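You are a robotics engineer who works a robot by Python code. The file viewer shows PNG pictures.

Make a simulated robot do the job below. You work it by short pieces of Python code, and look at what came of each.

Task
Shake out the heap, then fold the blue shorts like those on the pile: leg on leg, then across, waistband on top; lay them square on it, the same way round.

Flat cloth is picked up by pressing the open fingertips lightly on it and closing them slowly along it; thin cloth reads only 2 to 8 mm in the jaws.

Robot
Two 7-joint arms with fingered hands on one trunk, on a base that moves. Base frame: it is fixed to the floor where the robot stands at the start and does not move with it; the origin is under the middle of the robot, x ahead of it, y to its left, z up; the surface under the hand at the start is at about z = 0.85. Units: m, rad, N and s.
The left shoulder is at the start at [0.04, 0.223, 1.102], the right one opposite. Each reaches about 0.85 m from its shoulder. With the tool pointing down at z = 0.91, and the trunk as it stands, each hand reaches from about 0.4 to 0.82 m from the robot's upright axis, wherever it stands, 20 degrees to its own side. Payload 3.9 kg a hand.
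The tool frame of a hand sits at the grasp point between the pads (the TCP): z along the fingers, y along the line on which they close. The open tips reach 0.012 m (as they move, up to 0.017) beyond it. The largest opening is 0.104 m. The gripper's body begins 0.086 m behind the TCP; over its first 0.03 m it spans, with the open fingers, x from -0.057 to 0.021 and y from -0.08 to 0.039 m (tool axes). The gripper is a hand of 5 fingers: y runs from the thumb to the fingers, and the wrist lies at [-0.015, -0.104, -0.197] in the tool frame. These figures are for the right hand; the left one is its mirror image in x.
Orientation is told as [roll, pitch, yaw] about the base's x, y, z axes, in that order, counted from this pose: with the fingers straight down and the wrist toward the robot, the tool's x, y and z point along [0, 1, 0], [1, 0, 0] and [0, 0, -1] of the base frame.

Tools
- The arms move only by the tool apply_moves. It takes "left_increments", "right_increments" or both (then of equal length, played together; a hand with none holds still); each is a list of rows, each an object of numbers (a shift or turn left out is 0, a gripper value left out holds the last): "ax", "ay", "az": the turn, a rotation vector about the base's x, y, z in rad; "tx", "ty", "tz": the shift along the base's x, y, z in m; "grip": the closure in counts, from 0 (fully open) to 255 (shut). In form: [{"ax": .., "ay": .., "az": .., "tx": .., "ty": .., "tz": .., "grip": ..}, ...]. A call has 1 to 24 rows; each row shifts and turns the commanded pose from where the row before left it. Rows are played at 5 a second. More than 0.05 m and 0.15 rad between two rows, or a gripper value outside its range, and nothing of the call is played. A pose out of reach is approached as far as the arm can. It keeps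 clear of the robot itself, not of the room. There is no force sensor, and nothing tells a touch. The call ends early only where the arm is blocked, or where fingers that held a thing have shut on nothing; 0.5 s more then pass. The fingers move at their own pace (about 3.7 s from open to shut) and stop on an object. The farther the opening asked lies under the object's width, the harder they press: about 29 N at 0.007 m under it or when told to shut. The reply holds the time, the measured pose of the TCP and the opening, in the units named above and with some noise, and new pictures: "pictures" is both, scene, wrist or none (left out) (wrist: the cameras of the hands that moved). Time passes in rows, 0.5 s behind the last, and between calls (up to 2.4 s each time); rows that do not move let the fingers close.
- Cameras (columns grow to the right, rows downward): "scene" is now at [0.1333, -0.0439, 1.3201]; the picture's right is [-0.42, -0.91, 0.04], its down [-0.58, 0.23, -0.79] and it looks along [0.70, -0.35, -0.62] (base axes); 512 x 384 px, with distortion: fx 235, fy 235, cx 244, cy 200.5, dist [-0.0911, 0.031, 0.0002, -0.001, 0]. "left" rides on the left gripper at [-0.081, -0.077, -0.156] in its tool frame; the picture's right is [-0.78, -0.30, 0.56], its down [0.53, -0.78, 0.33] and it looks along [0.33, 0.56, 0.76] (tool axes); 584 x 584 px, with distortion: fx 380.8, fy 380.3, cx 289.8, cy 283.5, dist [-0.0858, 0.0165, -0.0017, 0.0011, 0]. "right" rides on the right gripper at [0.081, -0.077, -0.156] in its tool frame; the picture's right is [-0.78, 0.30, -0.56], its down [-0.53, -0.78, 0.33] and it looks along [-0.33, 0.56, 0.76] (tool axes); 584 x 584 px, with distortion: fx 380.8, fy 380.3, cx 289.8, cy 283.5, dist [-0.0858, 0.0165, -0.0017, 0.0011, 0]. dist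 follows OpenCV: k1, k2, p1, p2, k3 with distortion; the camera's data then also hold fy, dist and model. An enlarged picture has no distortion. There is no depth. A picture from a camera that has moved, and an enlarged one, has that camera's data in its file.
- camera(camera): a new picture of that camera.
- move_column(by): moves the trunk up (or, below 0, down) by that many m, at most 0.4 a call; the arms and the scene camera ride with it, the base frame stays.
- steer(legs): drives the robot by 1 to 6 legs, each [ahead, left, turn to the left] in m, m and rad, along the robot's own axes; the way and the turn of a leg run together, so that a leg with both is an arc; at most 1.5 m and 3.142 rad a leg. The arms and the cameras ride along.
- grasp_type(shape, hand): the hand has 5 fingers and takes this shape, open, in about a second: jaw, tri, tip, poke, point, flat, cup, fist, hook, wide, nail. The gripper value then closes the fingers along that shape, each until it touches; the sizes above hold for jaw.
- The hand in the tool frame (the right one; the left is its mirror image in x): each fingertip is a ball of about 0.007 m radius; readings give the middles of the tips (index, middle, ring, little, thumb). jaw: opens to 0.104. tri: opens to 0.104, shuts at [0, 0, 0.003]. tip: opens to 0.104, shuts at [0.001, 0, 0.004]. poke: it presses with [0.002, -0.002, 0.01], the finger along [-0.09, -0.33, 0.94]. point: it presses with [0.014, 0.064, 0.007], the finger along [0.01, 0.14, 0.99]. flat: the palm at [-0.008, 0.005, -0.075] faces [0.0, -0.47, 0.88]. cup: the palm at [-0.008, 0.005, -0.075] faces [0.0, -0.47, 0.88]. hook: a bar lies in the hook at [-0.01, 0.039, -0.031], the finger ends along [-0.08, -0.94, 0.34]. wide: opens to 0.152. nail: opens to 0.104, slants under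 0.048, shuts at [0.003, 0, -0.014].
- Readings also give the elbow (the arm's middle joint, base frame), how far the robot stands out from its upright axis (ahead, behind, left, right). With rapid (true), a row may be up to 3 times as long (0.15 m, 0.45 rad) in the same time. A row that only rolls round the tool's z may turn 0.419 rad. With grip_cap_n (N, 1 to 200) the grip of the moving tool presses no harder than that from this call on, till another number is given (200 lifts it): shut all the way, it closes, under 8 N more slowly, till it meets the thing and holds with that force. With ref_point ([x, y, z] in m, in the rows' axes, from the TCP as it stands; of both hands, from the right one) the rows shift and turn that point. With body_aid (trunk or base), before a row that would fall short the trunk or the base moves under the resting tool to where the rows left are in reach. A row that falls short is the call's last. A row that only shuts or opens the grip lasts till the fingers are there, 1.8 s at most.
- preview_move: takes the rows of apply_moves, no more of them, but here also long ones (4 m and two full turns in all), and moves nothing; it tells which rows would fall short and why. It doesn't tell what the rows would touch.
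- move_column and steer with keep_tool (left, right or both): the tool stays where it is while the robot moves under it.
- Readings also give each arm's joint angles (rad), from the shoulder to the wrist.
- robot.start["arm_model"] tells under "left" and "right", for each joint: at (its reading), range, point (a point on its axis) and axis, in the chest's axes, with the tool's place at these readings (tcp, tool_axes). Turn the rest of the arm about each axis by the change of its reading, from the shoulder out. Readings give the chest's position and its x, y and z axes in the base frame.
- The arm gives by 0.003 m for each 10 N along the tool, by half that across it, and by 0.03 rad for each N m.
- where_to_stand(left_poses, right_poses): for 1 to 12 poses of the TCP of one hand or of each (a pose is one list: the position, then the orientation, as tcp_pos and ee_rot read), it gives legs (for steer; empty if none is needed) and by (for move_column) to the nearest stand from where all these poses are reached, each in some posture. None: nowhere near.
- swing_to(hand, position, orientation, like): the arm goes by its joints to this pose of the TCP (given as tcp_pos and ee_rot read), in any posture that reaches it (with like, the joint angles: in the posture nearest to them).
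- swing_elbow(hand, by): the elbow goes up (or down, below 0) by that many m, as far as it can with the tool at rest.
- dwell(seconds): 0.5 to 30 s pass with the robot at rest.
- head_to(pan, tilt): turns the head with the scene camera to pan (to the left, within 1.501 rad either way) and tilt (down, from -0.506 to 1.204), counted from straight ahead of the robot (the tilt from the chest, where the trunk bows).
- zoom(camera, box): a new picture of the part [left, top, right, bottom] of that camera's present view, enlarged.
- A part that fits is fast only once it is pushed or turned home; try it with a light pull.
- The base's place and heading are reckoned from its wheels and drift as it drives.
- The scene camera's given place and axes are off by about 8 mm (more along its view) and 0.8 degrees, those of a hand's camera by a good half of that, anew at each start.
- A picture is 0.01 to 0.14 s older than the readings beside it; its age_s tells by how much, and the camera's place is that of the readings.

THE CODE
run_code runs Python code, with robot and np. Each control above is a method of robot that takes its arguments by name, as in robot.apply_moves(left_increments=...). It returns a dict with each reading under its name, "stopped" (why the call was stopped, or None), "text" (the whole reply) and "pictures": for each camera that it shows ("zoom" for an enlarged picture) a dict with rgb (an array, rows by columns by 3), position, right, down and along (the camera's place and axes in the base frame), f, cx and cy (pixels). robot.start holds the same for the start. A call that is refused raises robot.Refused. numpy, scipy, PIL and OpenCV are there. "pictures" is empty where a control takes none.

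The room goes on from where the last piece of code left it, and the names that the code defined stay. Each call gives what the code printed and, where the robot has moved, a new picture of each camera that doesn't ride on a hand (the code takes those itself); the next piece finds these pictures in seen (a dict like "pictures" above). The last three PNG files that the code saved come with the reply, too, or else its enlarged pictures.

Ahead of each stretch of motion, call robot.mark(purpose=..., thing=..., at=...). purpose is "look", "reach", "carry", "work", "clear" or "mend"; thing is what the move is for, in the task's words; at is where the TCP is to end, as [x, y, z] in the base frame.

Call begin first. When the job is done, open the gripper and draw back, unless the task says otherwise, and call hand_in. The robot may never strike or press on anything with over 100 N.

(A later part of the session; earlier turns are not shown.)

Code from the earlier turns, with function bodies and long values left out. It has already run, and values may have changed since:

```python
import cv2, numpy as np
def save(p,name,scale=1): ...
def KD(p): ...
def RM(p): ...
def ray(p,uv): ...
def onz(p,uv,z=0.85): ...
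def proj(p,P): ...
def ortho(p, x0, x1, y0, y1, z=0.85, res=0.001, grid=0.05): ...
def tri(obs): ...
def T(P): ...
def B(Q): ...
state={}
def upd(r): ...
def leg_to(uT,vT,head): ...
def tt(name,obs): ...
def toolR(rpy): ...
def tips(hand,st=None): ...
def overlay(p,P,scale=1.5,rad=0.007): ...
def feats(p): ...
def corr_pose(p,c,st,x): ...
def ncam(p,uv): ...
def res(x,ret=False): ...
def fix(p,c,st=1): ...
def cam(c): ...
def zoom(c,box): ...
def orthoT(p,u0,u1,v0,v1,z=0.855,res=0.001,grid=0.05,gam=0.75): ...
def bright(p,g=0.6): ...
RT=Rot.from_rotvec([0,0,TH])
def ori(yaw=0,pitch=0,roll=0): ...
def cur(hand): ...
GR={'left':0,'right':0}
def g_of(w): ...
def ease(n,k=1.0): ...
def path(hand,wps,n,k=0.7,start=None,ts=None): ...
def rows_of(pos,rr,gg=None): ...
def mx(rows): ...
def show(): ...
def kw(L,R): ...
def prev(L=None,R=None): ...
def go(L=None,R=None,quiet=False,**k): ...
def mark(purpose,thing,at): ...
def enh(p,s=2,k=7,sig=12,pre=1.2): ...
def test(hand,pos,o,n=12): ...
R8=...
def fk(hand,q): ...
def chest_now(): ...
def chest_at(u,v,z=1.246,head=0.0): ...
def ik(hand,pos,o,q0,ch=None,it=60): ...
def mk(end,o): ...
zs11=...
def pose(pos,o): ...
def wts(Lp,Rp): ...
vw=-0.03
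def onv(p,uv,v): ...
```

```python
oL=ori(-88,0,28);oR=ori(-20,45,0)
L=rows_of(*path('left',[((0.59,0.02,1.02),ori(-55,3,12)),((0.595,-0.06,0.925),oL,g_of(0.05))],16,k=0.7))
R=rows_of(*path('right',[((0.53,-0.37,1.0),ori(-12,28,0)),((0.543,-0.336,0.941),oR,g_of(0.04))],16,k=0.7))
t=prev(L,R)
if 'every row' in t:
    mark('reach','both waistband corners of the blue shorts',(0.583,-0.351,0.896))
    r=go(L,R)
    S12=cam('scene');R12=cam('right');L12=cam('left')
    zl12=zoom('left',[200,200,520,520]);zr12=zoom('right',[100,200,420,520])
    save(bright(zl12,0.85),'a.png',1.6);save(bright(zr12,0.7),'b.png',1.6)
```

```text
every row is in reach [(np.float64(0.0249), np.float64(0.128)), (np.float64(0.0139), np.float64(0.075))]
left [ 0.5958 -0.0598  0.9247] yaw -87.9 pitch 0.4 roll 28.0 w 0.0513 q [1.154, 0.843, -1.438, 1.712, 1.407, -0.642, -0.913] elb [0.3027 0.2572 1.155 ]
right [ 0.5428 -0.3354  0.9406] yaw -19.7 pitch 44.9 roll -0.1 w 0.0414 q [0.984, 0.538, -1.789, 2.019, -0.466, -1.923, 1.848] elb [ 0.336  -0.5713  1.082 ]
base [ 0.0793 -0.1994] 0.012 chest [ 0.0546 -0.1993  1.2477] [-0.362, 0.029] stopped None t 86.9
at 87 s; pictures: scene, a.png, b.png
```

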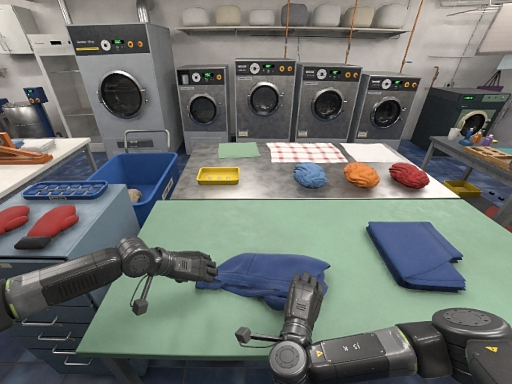

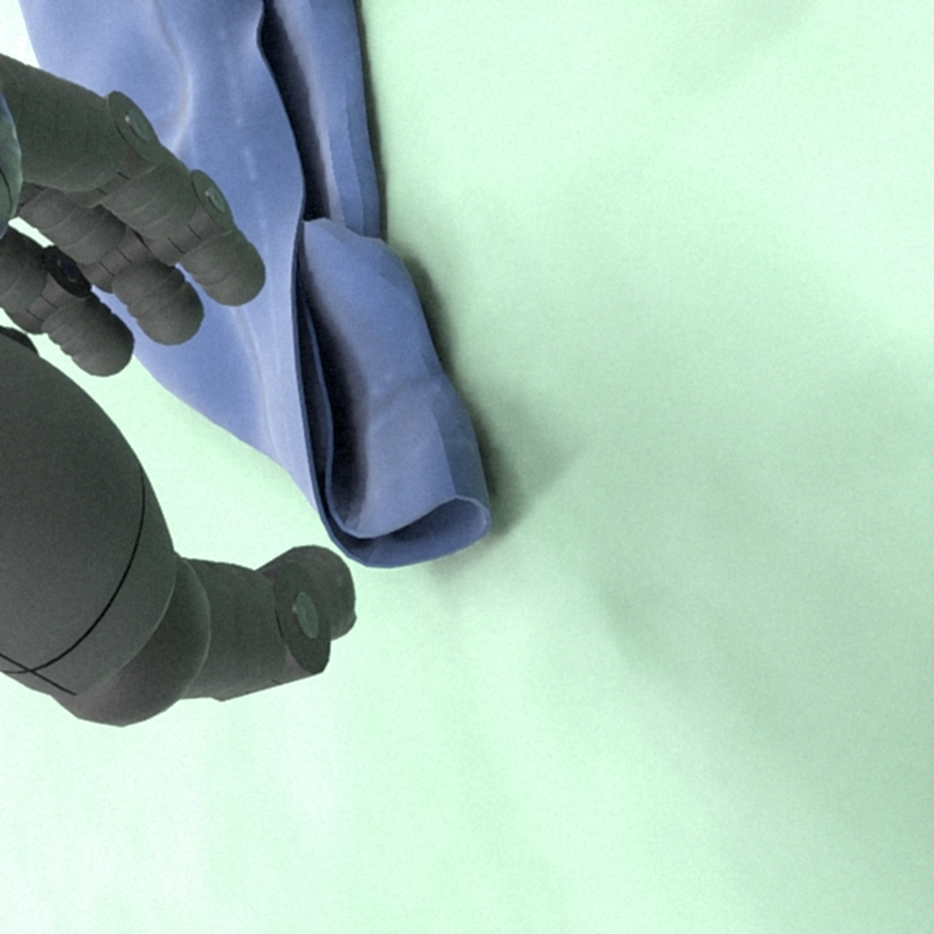

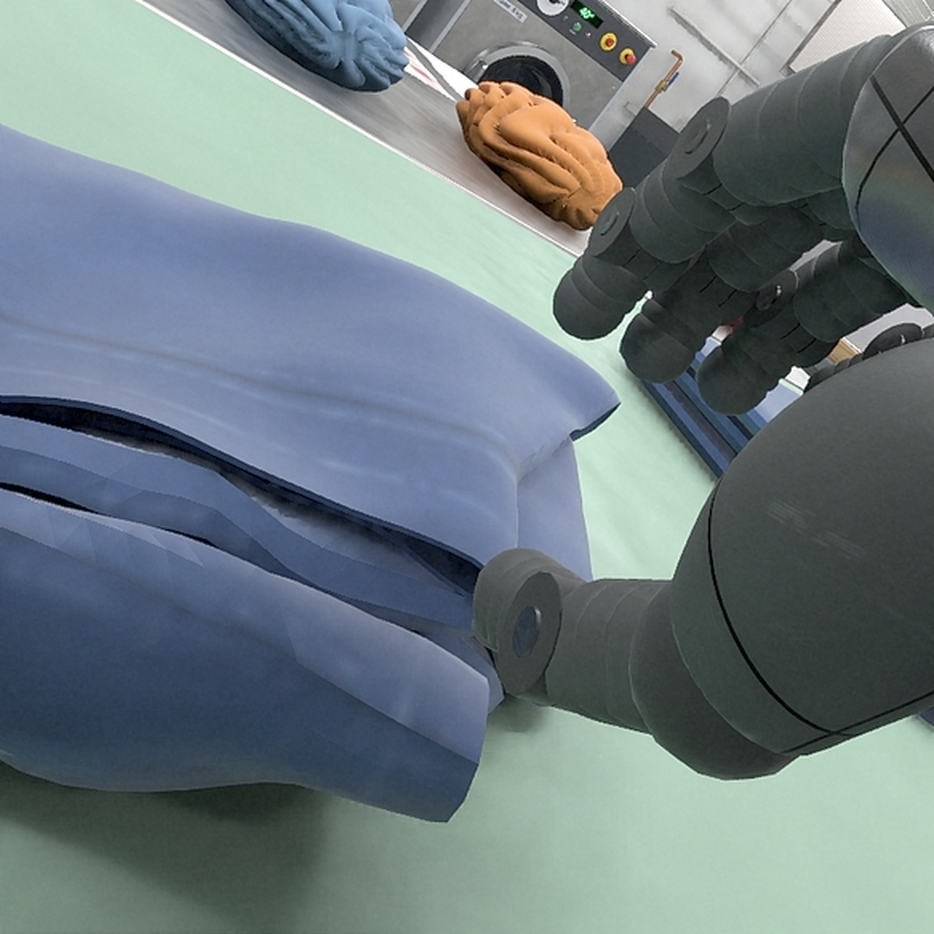

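```python
tt('B top',[(zl12,(456,497),1.6),(zs11,(40,380),2)])
tt('B tip',[(zl12,(491,517),1.6),(zs11,(37,388),2)])
tt('B band',[(zl12,(437,378),1.6),(zs11,(105,388),2)])
tt('B bend',[(zl12,(316,490),1.6),(zs11,(66,313),2)])
tt('B fold',[(zl12,(305,221),1.6),(zs11,(212,357),2)])
zr13=zoom('right',[200,340,320,460])
def epi(pa,uv,pb,zs,box,scale):
    P=np.array([onz(pa,[uv],z)[0] for z in zs]); return P
im=cv2.resize(bright(zs11,0.6)[170:260,250:370],None,fx=8,fy=8,interpolation=cv2.INTER_CUBIC)
for uv,col in [((478,567),(255,0,0)),((472,594),(255,255,0)),((400,545),(0,255,0)),((430,620),(0,255,255)),((488,683),(255,0,255))]:
    zs_=np.arange(0.865,0.911,0.005);P=epi(zr12,np.array(uv)/1.6,zs11,zs_,0,0);q=(proj(zs11,P)-[250,170]+0.5)*8
    for z,a in zip(zs_,q):
        cv2.circle(im,(int(a[0]),int(a[1])),2,col,-1);cv2.putText(im,'%d'%round(z*1000-800),(int(a[0])+3,int(a[1])),0,0.35,col,1)
save(im,'a.png');save(enh(zr13,1.5,k=1.5),'b.png')
```

```text
B top [ 0.6087 -0.0461  0.8704] [0.0001 0.0001]
B tip [ 0.6124 -0.0423  0.859 ] [0.0002 0.0002]
B band [ 0.6137 -0.0779  0.8568] [0.0001 0.0001]
B bend [ 0.6329 -0.0588  0.89  ] [0.0025 0.0025]
B fold [ 0.6254 -0.1341  0.8677] [0.0002 0.0002]
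at 87 s; pictures: a.png, b.png
```

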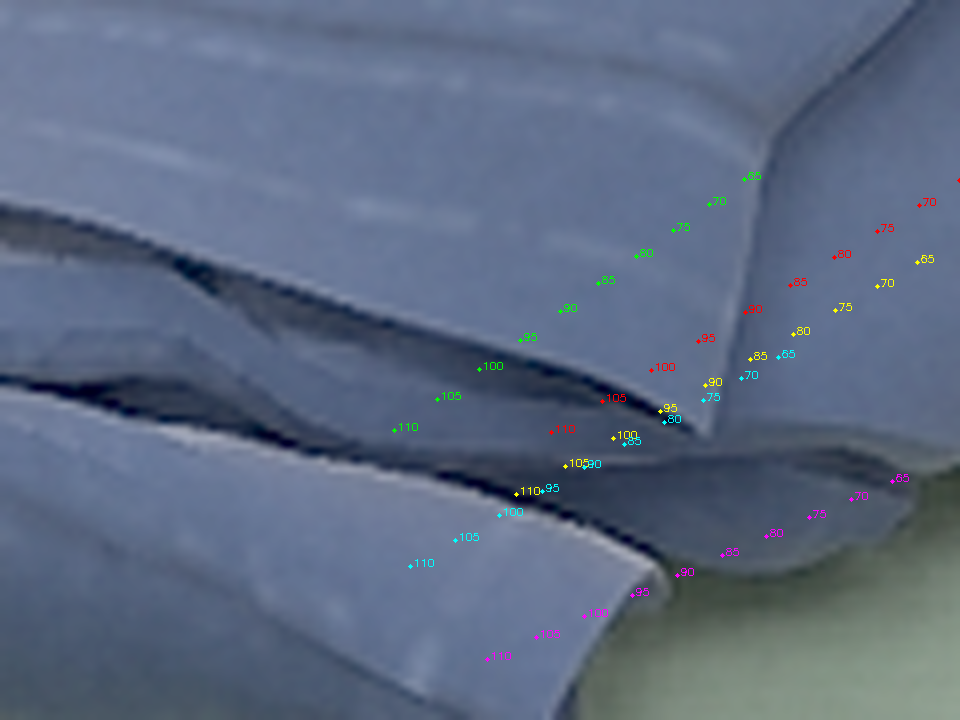

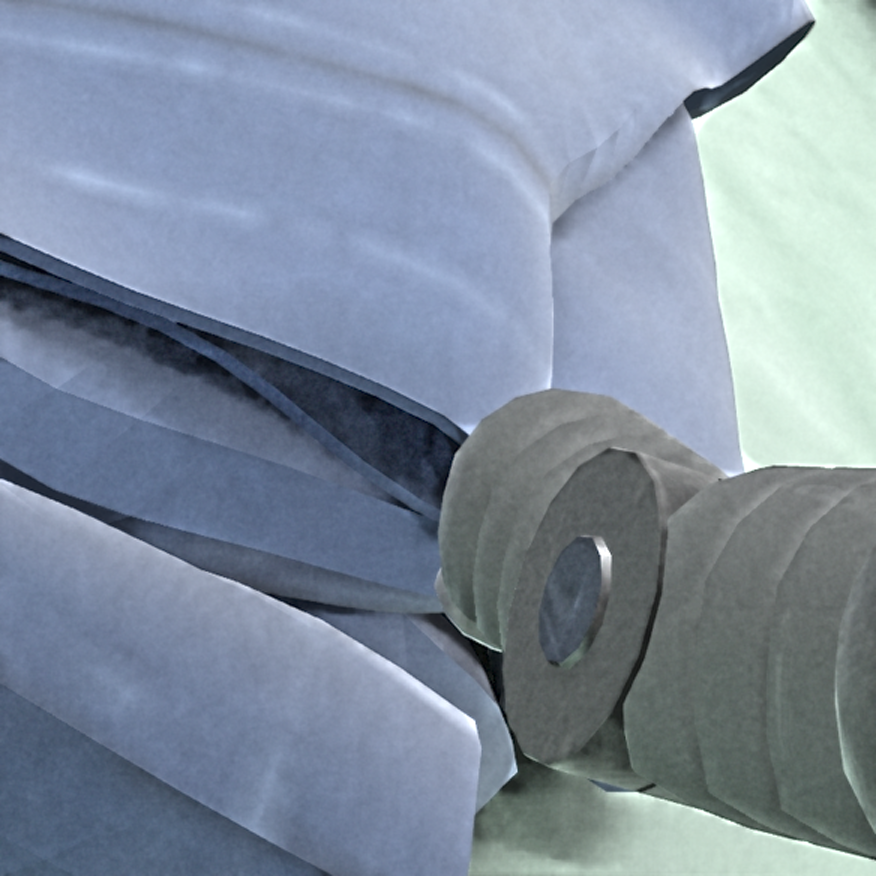

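```python
oR=ori(45,45,0)
R=rows_of(*path('right',[((0.548,-0.375,0.94),ori(15,45,0)),((0.566,-0.386,0.922),oR),((0.581,-0.374,0.897),oR),((0.589,-0.343,0.895),oR)],19,k=0.4,ts=[0.28,0.56,0.76,1.0]))
t=prev(None,R)
if 'every row' in t:
    mark('reach','right waistband corner of the blue shorts',(0.589,-0.343,0.895))
    r=go(None,R)
    zr14=zoom('right',[140,230,440,530]);zs14=zoom('scene',[270,255,360,325])
    save(bright(zr14,0.7),'a.png',1.6);save(bright(zs14,0.6),'b.png',2)
```

```text
every row is in reach [(np.float64(0.0117), np.float64(0.125))]
left [ 0.5956 -0.0602  0.9251] yaw -87.9 pitch 0.4 roll 28.0 w 0.0513 q [1.154, 0.846, -1.438, 1.716, 1.407, -0.642, -0.911] elb [0.3027 0.2572 1.155 ]
right [ 0.5887 -0.3424  0.8948] yaw 44.4 pitch 45.2 roll 0.2 w 0.0405 q [1.377, 0.843, -2.29, 1.637, -1.546, -0.726, 2.944] elb [ 0.3194 -0.6553  1.19  ]
base [ 0.0793 -0.1994] 0.012 chest [ 0.0549 -0.2002  1.2472] [-0.362, 0.029] stopped None t 92.0
at 92 s; pictures: scene, a.png, b.png
```

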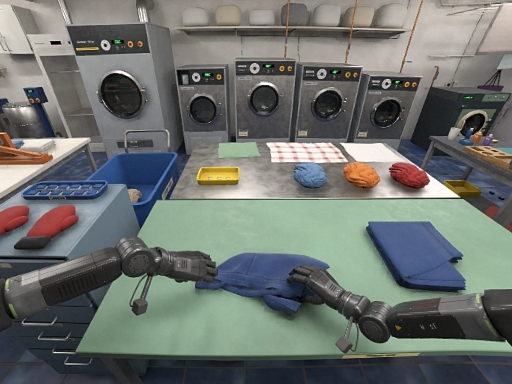

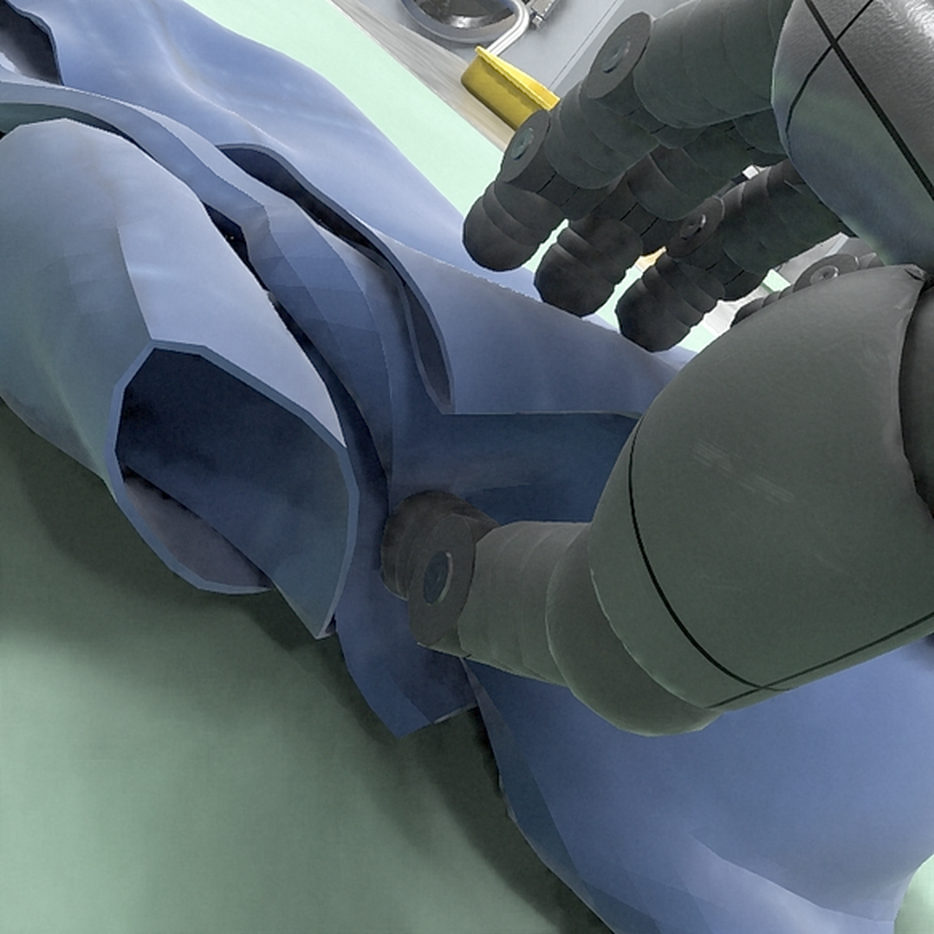

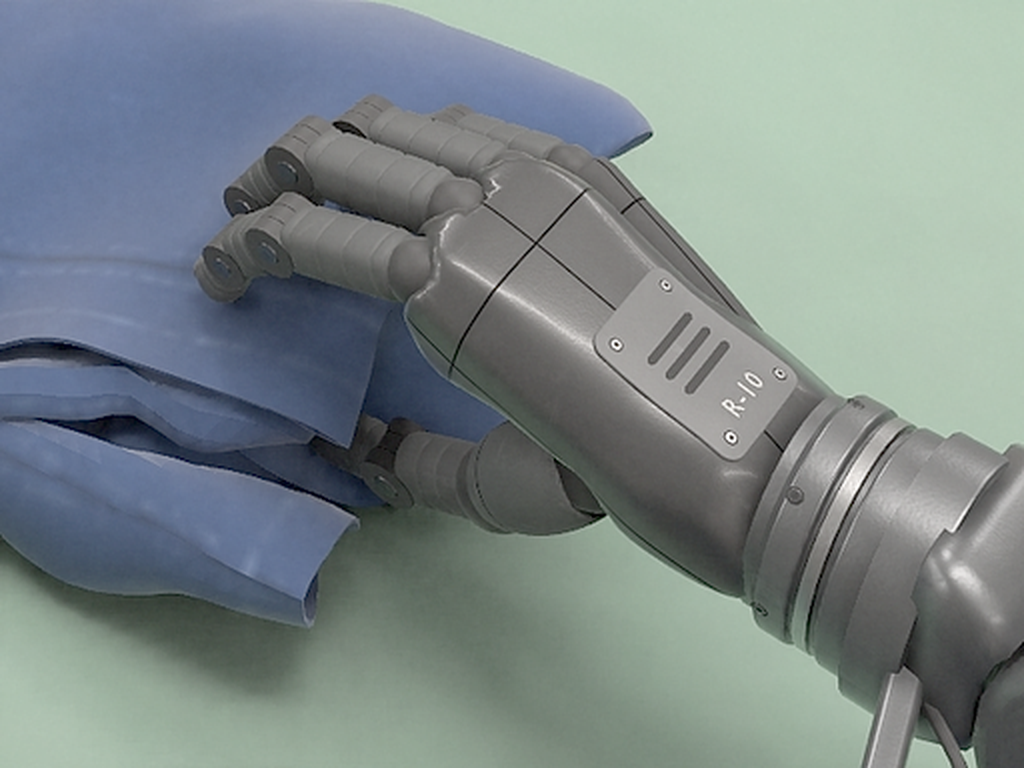

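```python
R=rows_of(*path('right',[((0.589,-0.343,0.902),oR,g_of(0.028))],2))+[dict(grip=255)]
r=go(None,R,quiet=True);print(state['right_fingertips'])
zr15=zoom('right',[140,230,440,530]);save(bright(zr15,0.7),'a.png',1.5)
R=rows_of(*path('right',[((0.61,-0.335,0.95),ori(45,38,0)),((0.665,-0.315,1.01),ori(45,28,0))],9,k=0.7))
t=prev(None,R)
if 'every row' in t:
    mark('work','spread the blue shorts',(0.665,-0.315,1.01))
    r=go(None,R)
    zl15=zoom('left',[200,200,520,520]);zs15=zoom('scene',[180,210,360,345])
    save(bright(zl15,0.85),'b.png',1.6);save(bright(zs15,0.6),'c.png',2)
```

```text
[[0.0052, 0.016, 0.0046], [-0.0111, 0.0156, 0.0036], [-0.0283, 0.0138, 0.0006], [-0.0427, 0.0132, -0.0122], [0.0016, -0.0019, -0.0022]]
every row is in reach [(np.float64(0.0207), np.float64(0.044))]
left [ 0.5955 -0.0599  0.9256] yaw -87.9 pitch 0.4 roll 28.0 w 0.0513 q [1.166, 0.848, -1.454, 1.717, 1.41, -0.634, -0.908] elb [0.3026 0.2572 1.158 ]
right [ 0.6646 -0.3143  1.0104] yaw 45.0 pitch 28.1 roll 0.2 w 0.0069 q [1.705, 0.782, -2.119, 1.625, -0.899, -0.033, 2.555] elb [ 0.3406 -0.6388  1.269 ]
base [ 0.0793 -0.1994] 0.012 chest [ 0.0554 -0.1996  1.2476] [-0.362, 0.029] stopped None t 95.9
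at 96 s; pictures: scene, a.png, b.png, c.png
```

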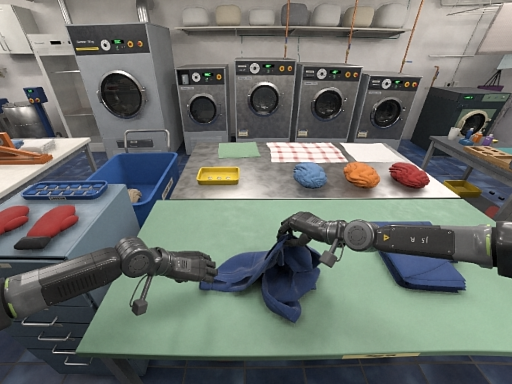

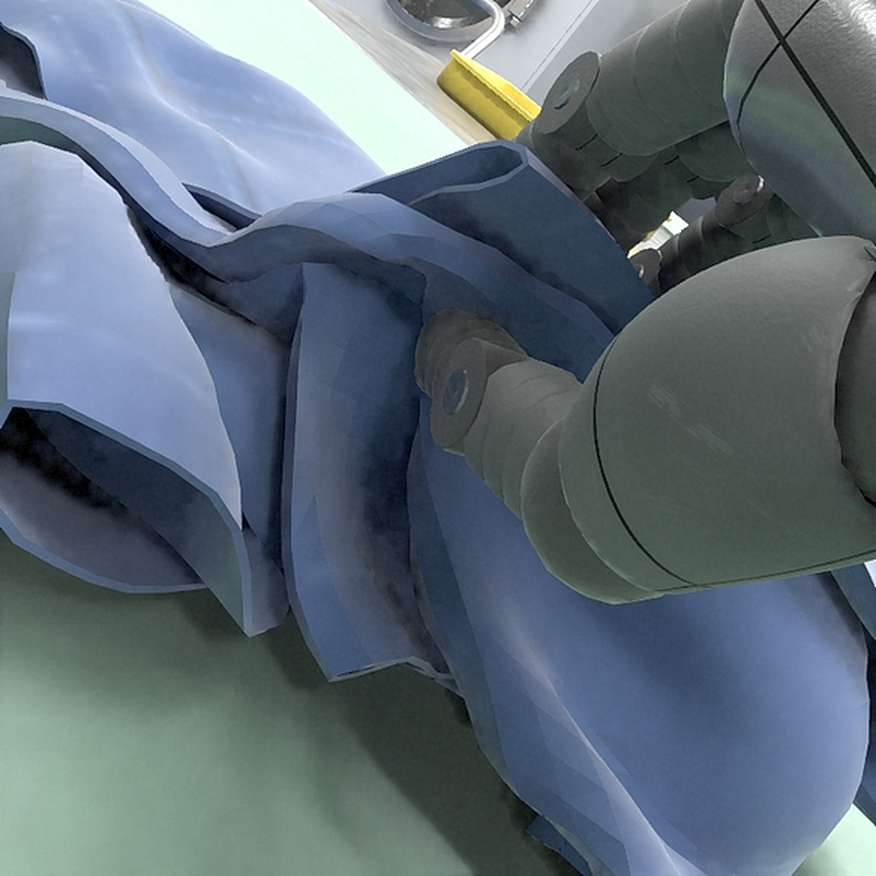

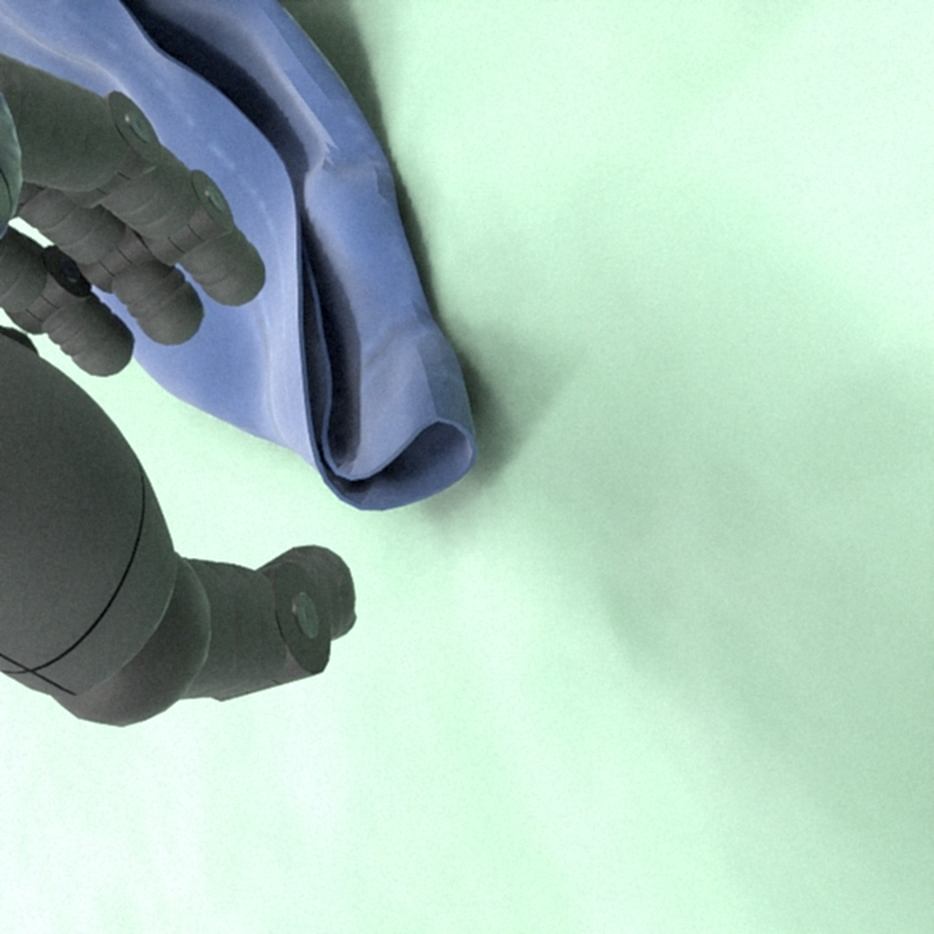

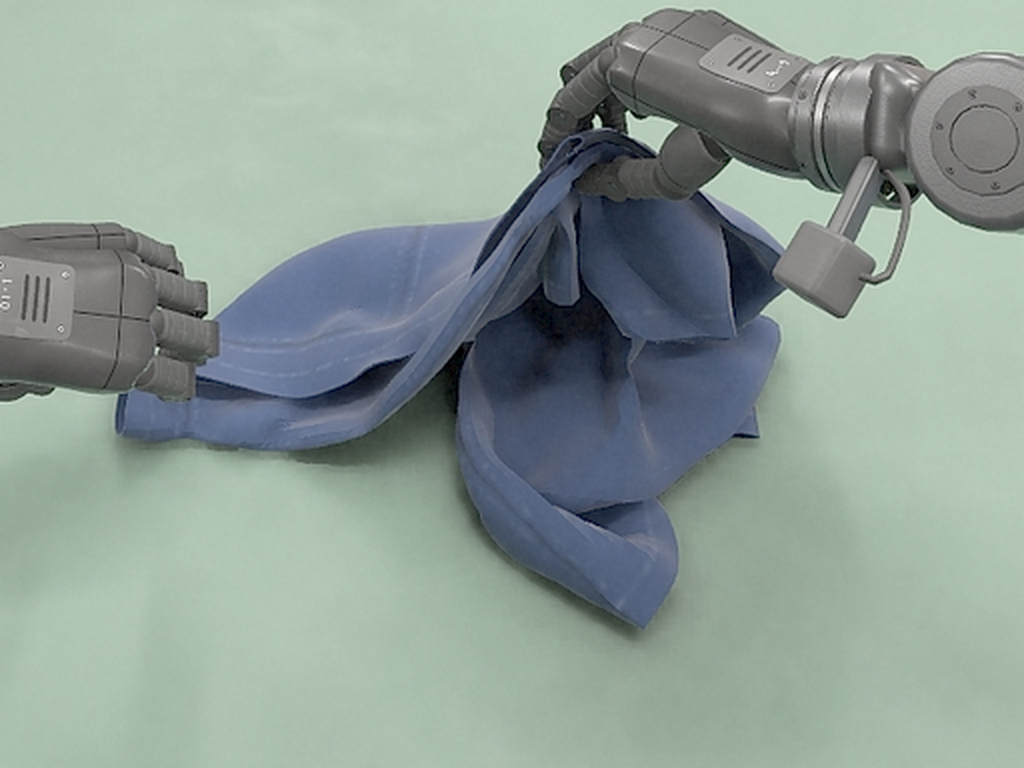

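```python
R=rows_of(*path('right',[((0.615,-0.335,0.95),ori(45,38,0)),((0.592,-0.35,0.903),ori(45,45,0))],8,k=0.7))
R+=[dict(grip=int(g_of(0.04)))];GR['right']=int(g_of(0.04))
R+=rows_of(*path('right',[((0.556,-0.386,0.905),oR),((0.545,-0.402,0.935),oR)],6,k=0.6,start=(np.array((0.592,-0.35,0.903)),oR)))
t=prev(None,R)
if 'every row' in t:
    mark('mend','right waistband corner of the blue shorts',(0.545,-0.402,0.935))
    r=go(None,R)
    zr16=zoom('right',[90,200,410,520]);zs16=zoom('scene',[255,250,345,320]);zl16=zoom('left',[200,200,520,520])
    save(bright(zr16,0.65),'a.png',1.6);save(bright(zs16,0.6),'b.png',2);save(bright(zl16,0.85),'c.png',1.6)
```

```text
every row is in reach [(np.float64(0.0231), np.float64(0.051))]
left [ 0.5952 -0.0604  0.9254] yaw -87.9 pitch 0.4 roll 28.0 w 0.0513 q [1.166, 0.845, -1.454, 1.712, 1.414, -0.634, -0.911] elb [0.3026 0.2572 1.158 ]
right [ 0.5452 -0.4023  0.9351] yaw 45.1 pitch 45.0 roll 0.1 w 0.0417 q [0.044, 0.89, -0.354, 1.813, -0.925, 0.374, 1.724] elb [ 0.1238 -0.6729  1.037 ]
base [ 0.0793 -0.1994] 0.012 chest [ 0.054  -0.2004  1.2476] [-0.362, 0.029] stopped None t 101.0
at 101 s; pictures: scene, a.png, b.png, c.png
```

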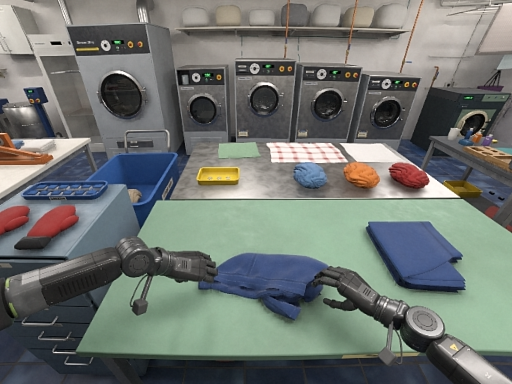

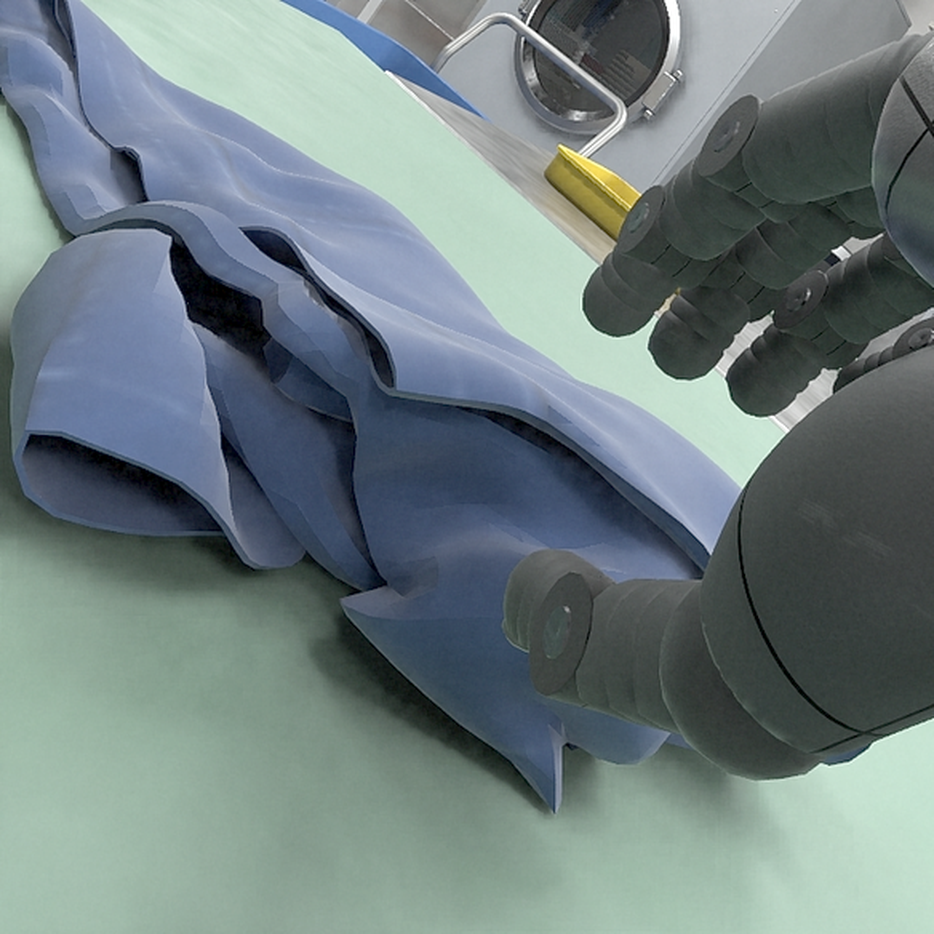

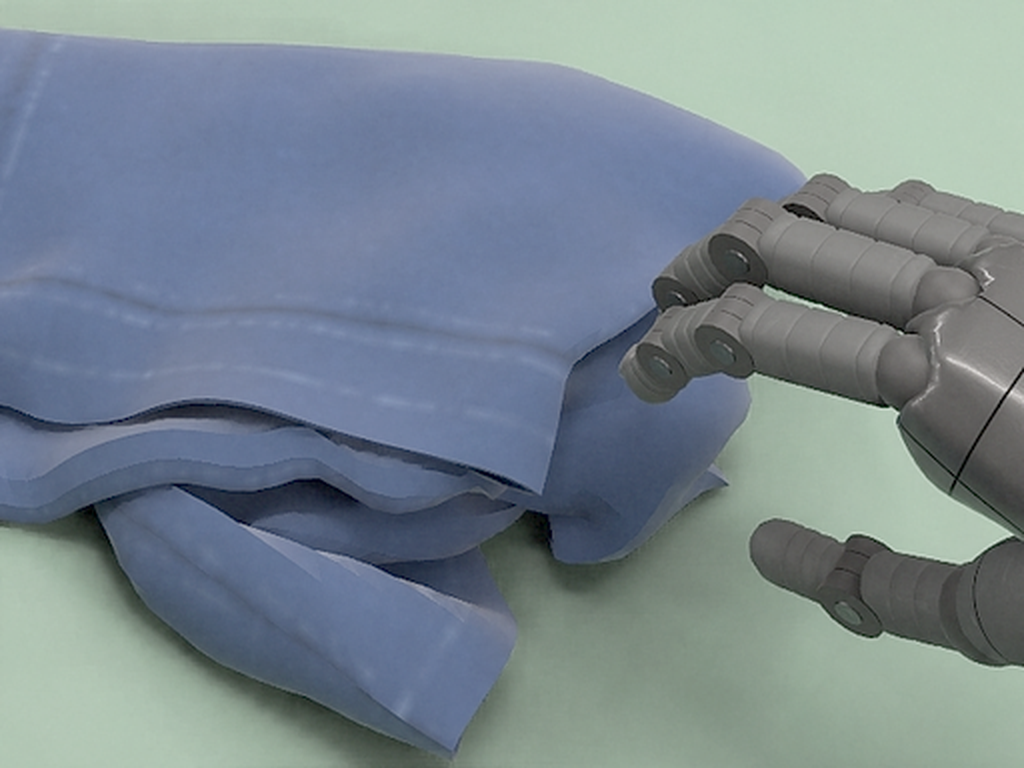

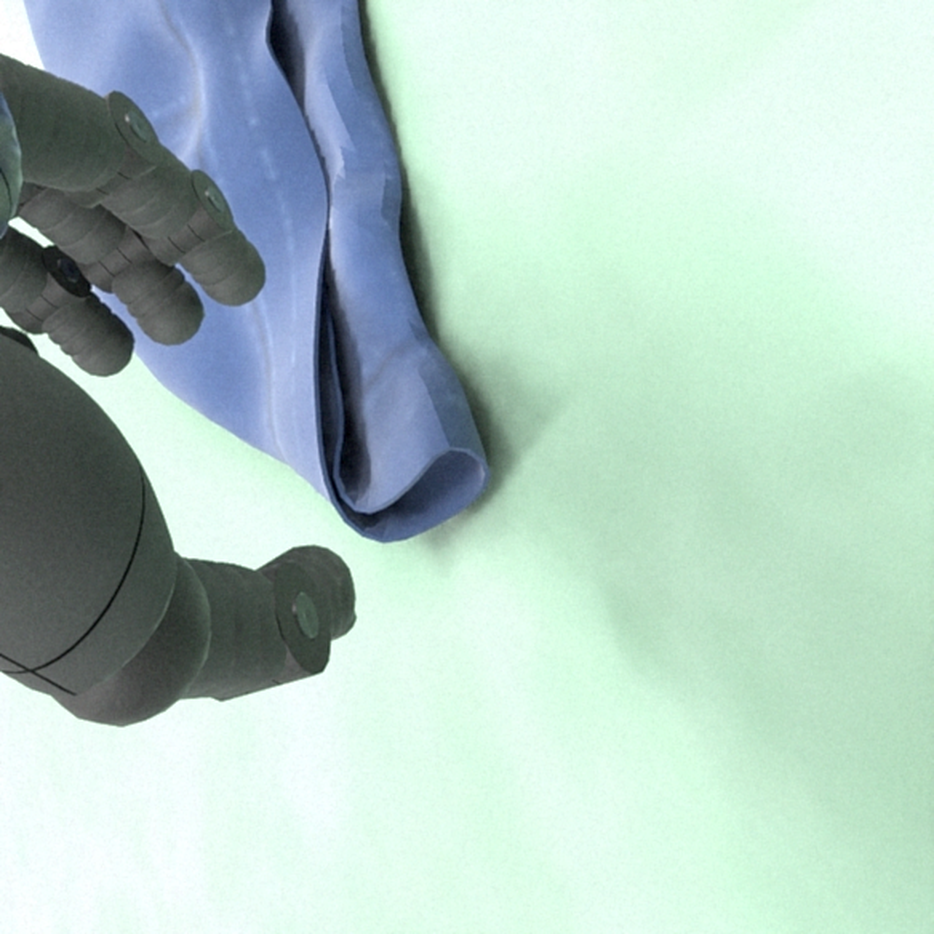

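```python
tt('A corner',[(zr16,(393,391),1.6),(zs16,(541,493),2)])
tt('A bandlow',[(zr16,(528,418),1.6),(zs16,(567,368),2)])
tt('tip1',[(zr16,(342,600),1.6),(zs16,(555,558),2)])
tt('tip2',[(zr16,(555,810),1.6),(zs16,(727,483),2)])
tt('dimple',[(zr16,(395,588),1.6),(zs16,(590,512),2)])
tt('B top',[(zl16,(452,447),1.6),(zoom('scene',[190,262,250,307]),(165,395),2)])
zs17=zoom('scene',[190,262,250,307]);save(enh(zs17,2,k=1.5),'b.png')
zr17=zoom('right',[190,300,350,460]);save(enh(zr17,1.6,k=2),'a.png')
```

```text
A corner [ 0.5515 -0.3582  0.9095] [0.0014 0.0014]
A bandlow [ 0.5852 -0.3712  0.9143] [0.0007 0.0007]
tip1 [ 0.5629 -0.3711  0.864 ] [0.0023 0.0023]
tip2 [ 0.5907 -0.4273  0.8558] [0.0017 0.0017]
dimple [ 0.5676 -0.3789  0.8746] [0.0001 0.0001]
B top [ 0.6097 -0.0564  0.8696] [0.0037 0.0037]
at 101 s; pictures: b.png, a.png
```

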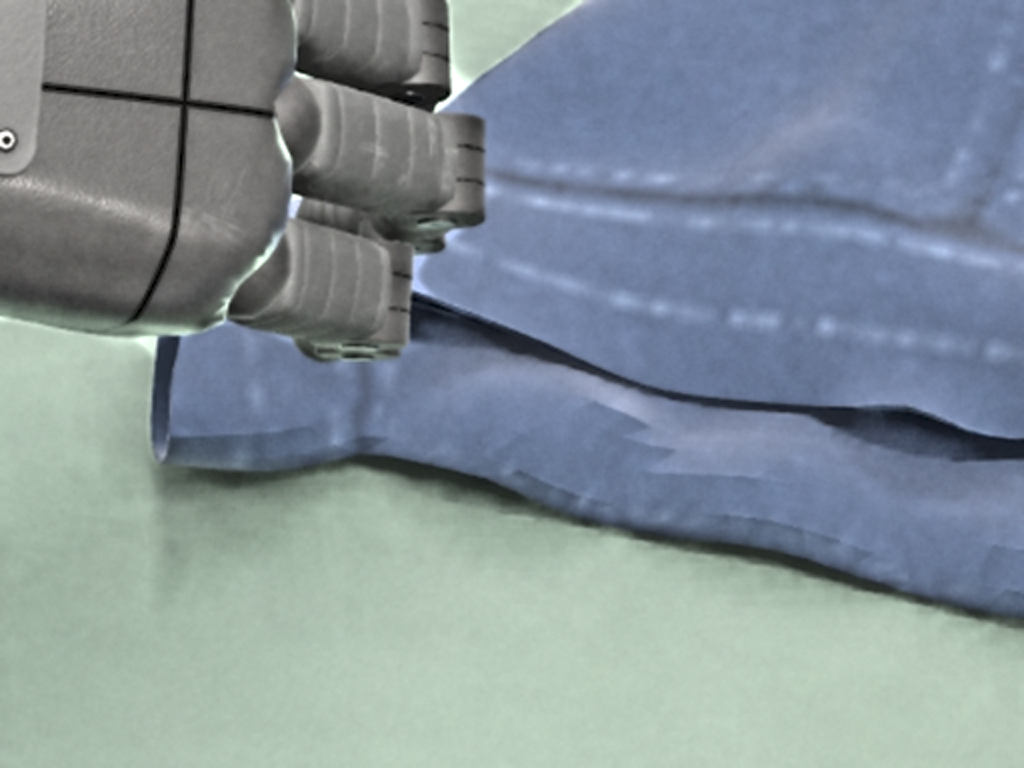

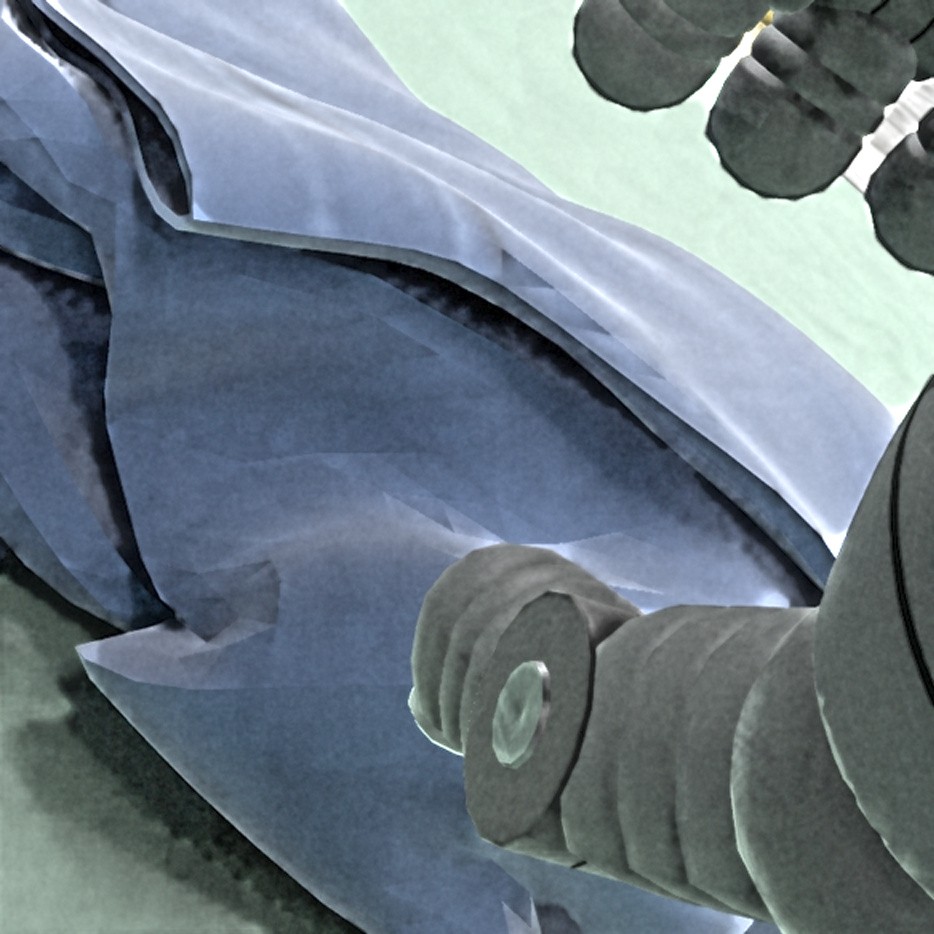

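```python
R=rows_of(*path('right',[((0.576,-0.387,0.919),oR),((0.591,-0.340,0.918),oR)],8,k=0.6))
t=prev(None,R)
if 'every row' in t:
    mark('reach','right waistband corner of the blue shorts',(0.591,-0.340,0.918))
    r=go(None,R)
    zr18=zoom('right',[140,230,440,530]);zs18=zoom('scene',[260,250,350,320])
    save(enh(zr18,1.6,k=1.5),'a.png');save(bright(zs18,0.6),'b.png',2)
```

```text
every row is in reach [(np.float64(0.0135), np.float64(0.001))]
left [ 0.5955 -0.06    0.9252] yaw -87.9 pitch 0.4 roll 28.0 w 0.0513 q [1.166, 0.846, -1.454, 1.712, 1.414, -0.634, -0.911] elb [0.3037 0.2576 1.158 ]
right [ 0.5908 -0.3402  0.9179] yaw 44.6 pitch 45.0 roll 0.2 w 0.042 q [0.291, 0.764, -0.613, 1.691, -1.082, 0.262, 1.845] elb [ 0.1819 -0.6408  1.018 ]
base [ 0.0793 -0.1994] 0.012 chest [ 0.0544 -0.2     1.2472] [-0.362, 0.029] stopped None t 102.9
at 103 s; pictures: scene, a.png, b.png
```

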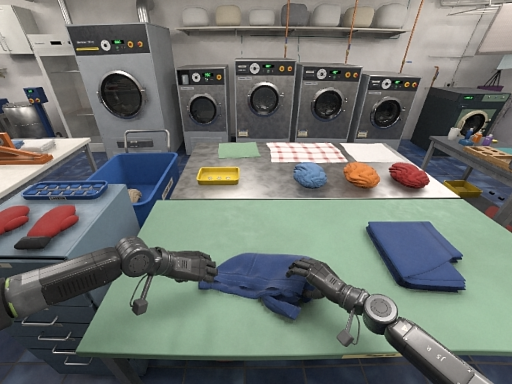

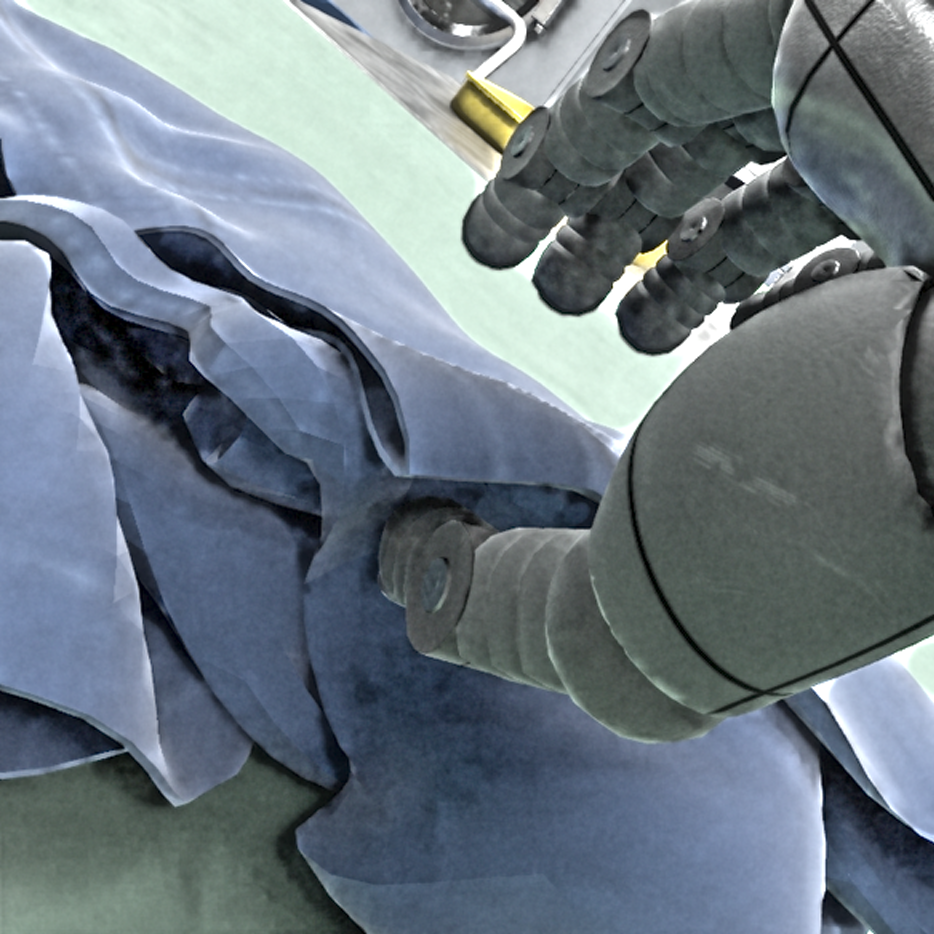

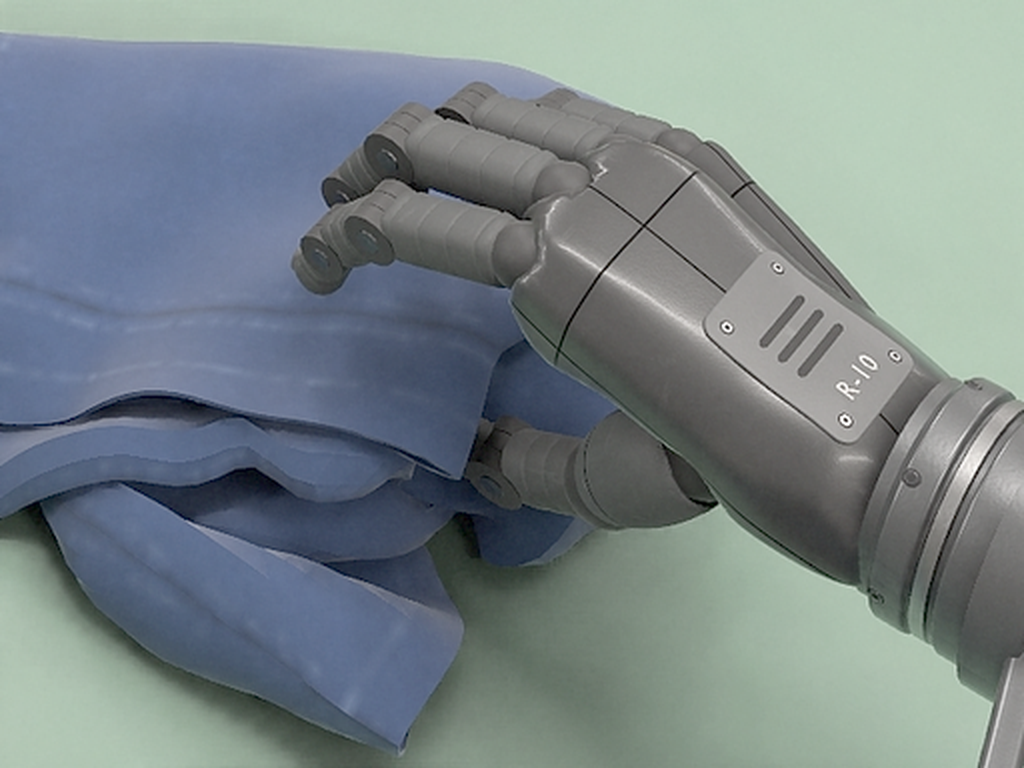

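```python
R=rows_of(*path('right',[((0.588,-0.342,0.933),oR,g_of(0.034))],3))+[dict(grip=255)]
r=go(None,R,quiet=True);print(state['right_fingertips'],state['right_width'])
zr19=zoom('right',[140,230,440,530]);zs19=zoom('scene',[260,250,350,320])
save(enh(zr19,1.6,k=1.5),'a.png');save(bright(zs19,0.6),'b.png',2)
```

```text
[[0.0072, 0.0042, 0.0039], [-0.0129, 0.0042, 0.0048], [-0.0275, -0.0006, 0.0001], [-0.0425, 0.0009, -0.0124], [-0.0022, -0.0104, 0.0039]] 0.0
at 106 s; pictures: scene, a.png, b.png
```

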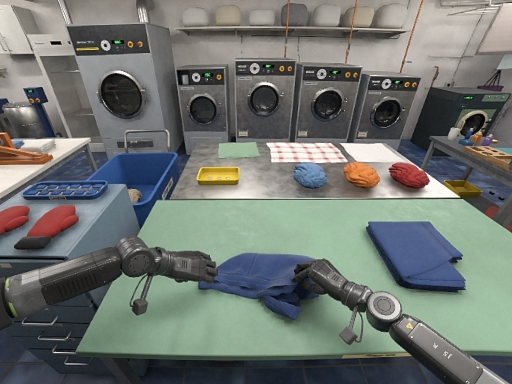

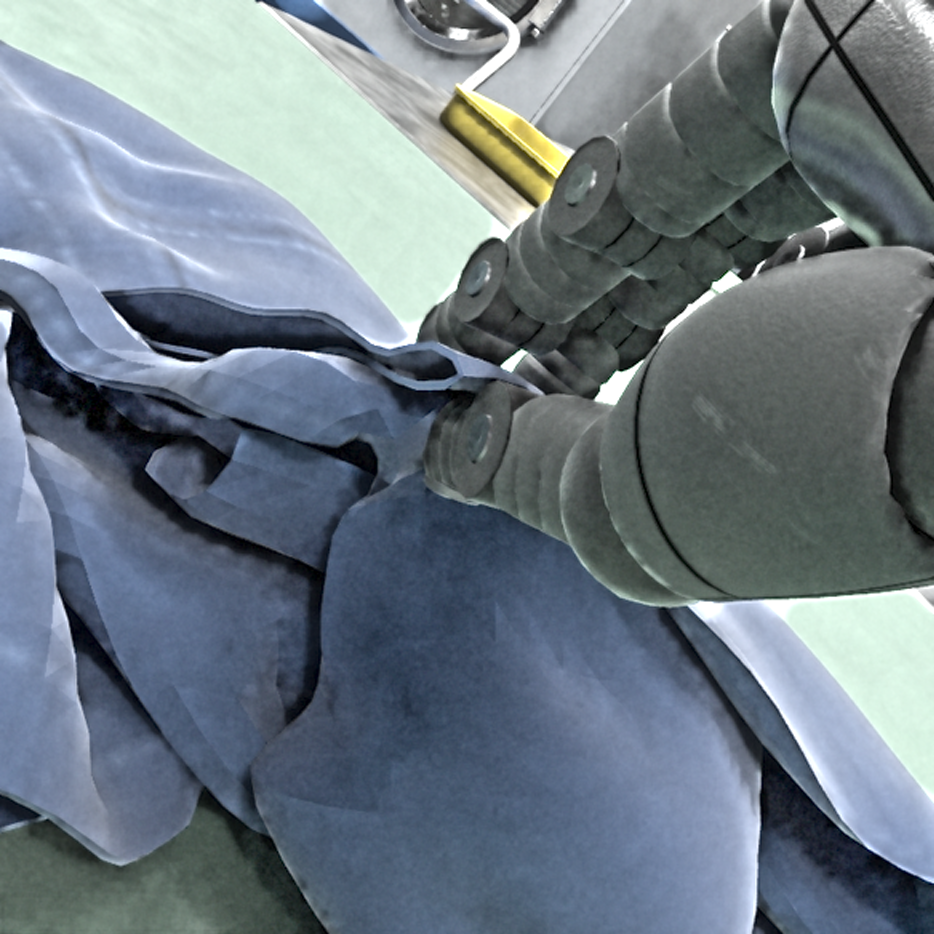

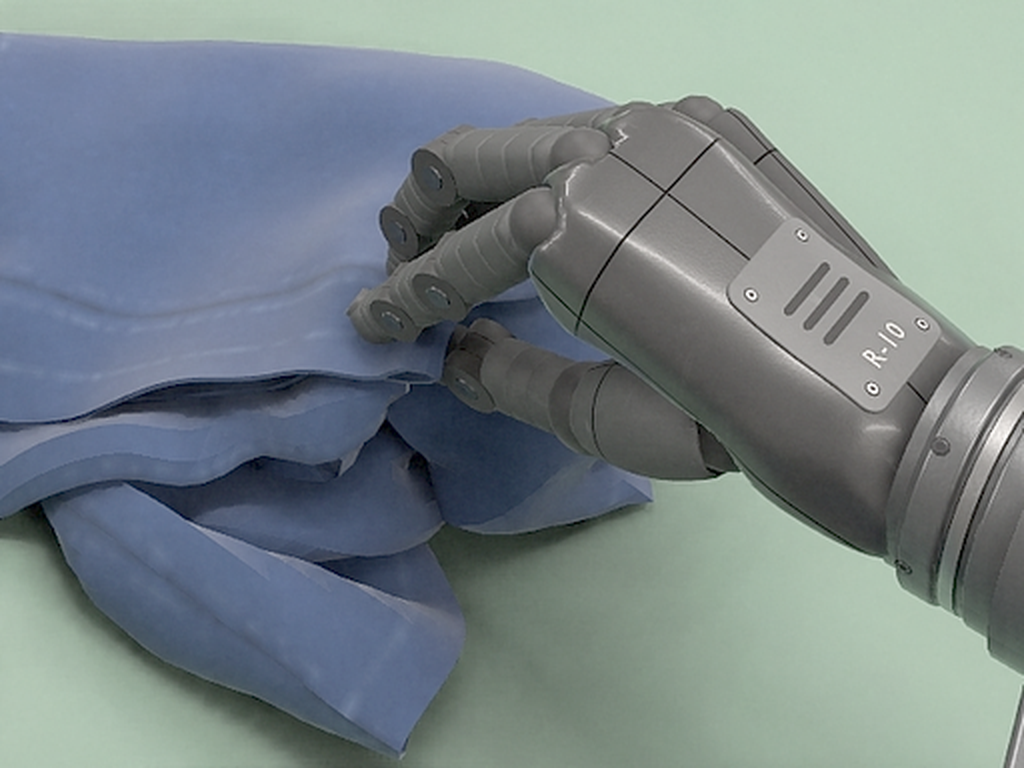

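```python
mark('work','spread the blue shorts',(0.615,-0.335,0.985))
R=rows_of(*path('right',[((0.615,-0.335,0.985),ori(45,40,0))],5,k=0.7))
r=go(None,R,quiet=True);print(state['right_fingertips'],state['right_width'])
zr19=zoom('right',[140,230,440,530]);zs19=zoom('scene',[250,235,360,320])
save(enh(zr19,1.6,k=1.5),'a.png');save(bright(zs19,0.6),'b.png',2)
```

```text
[[0.0077, 0.0034, 0.0054], [-0.0129, 0.0042, 0.0048], [-0.0275, -0.0006, 0.0001], [-0.0425, 0.0009, -0.0124], [-0.0022, -0.0104, 0.0039]] 0.0
at 108 s; pictures: scene, a.png, b.png
```

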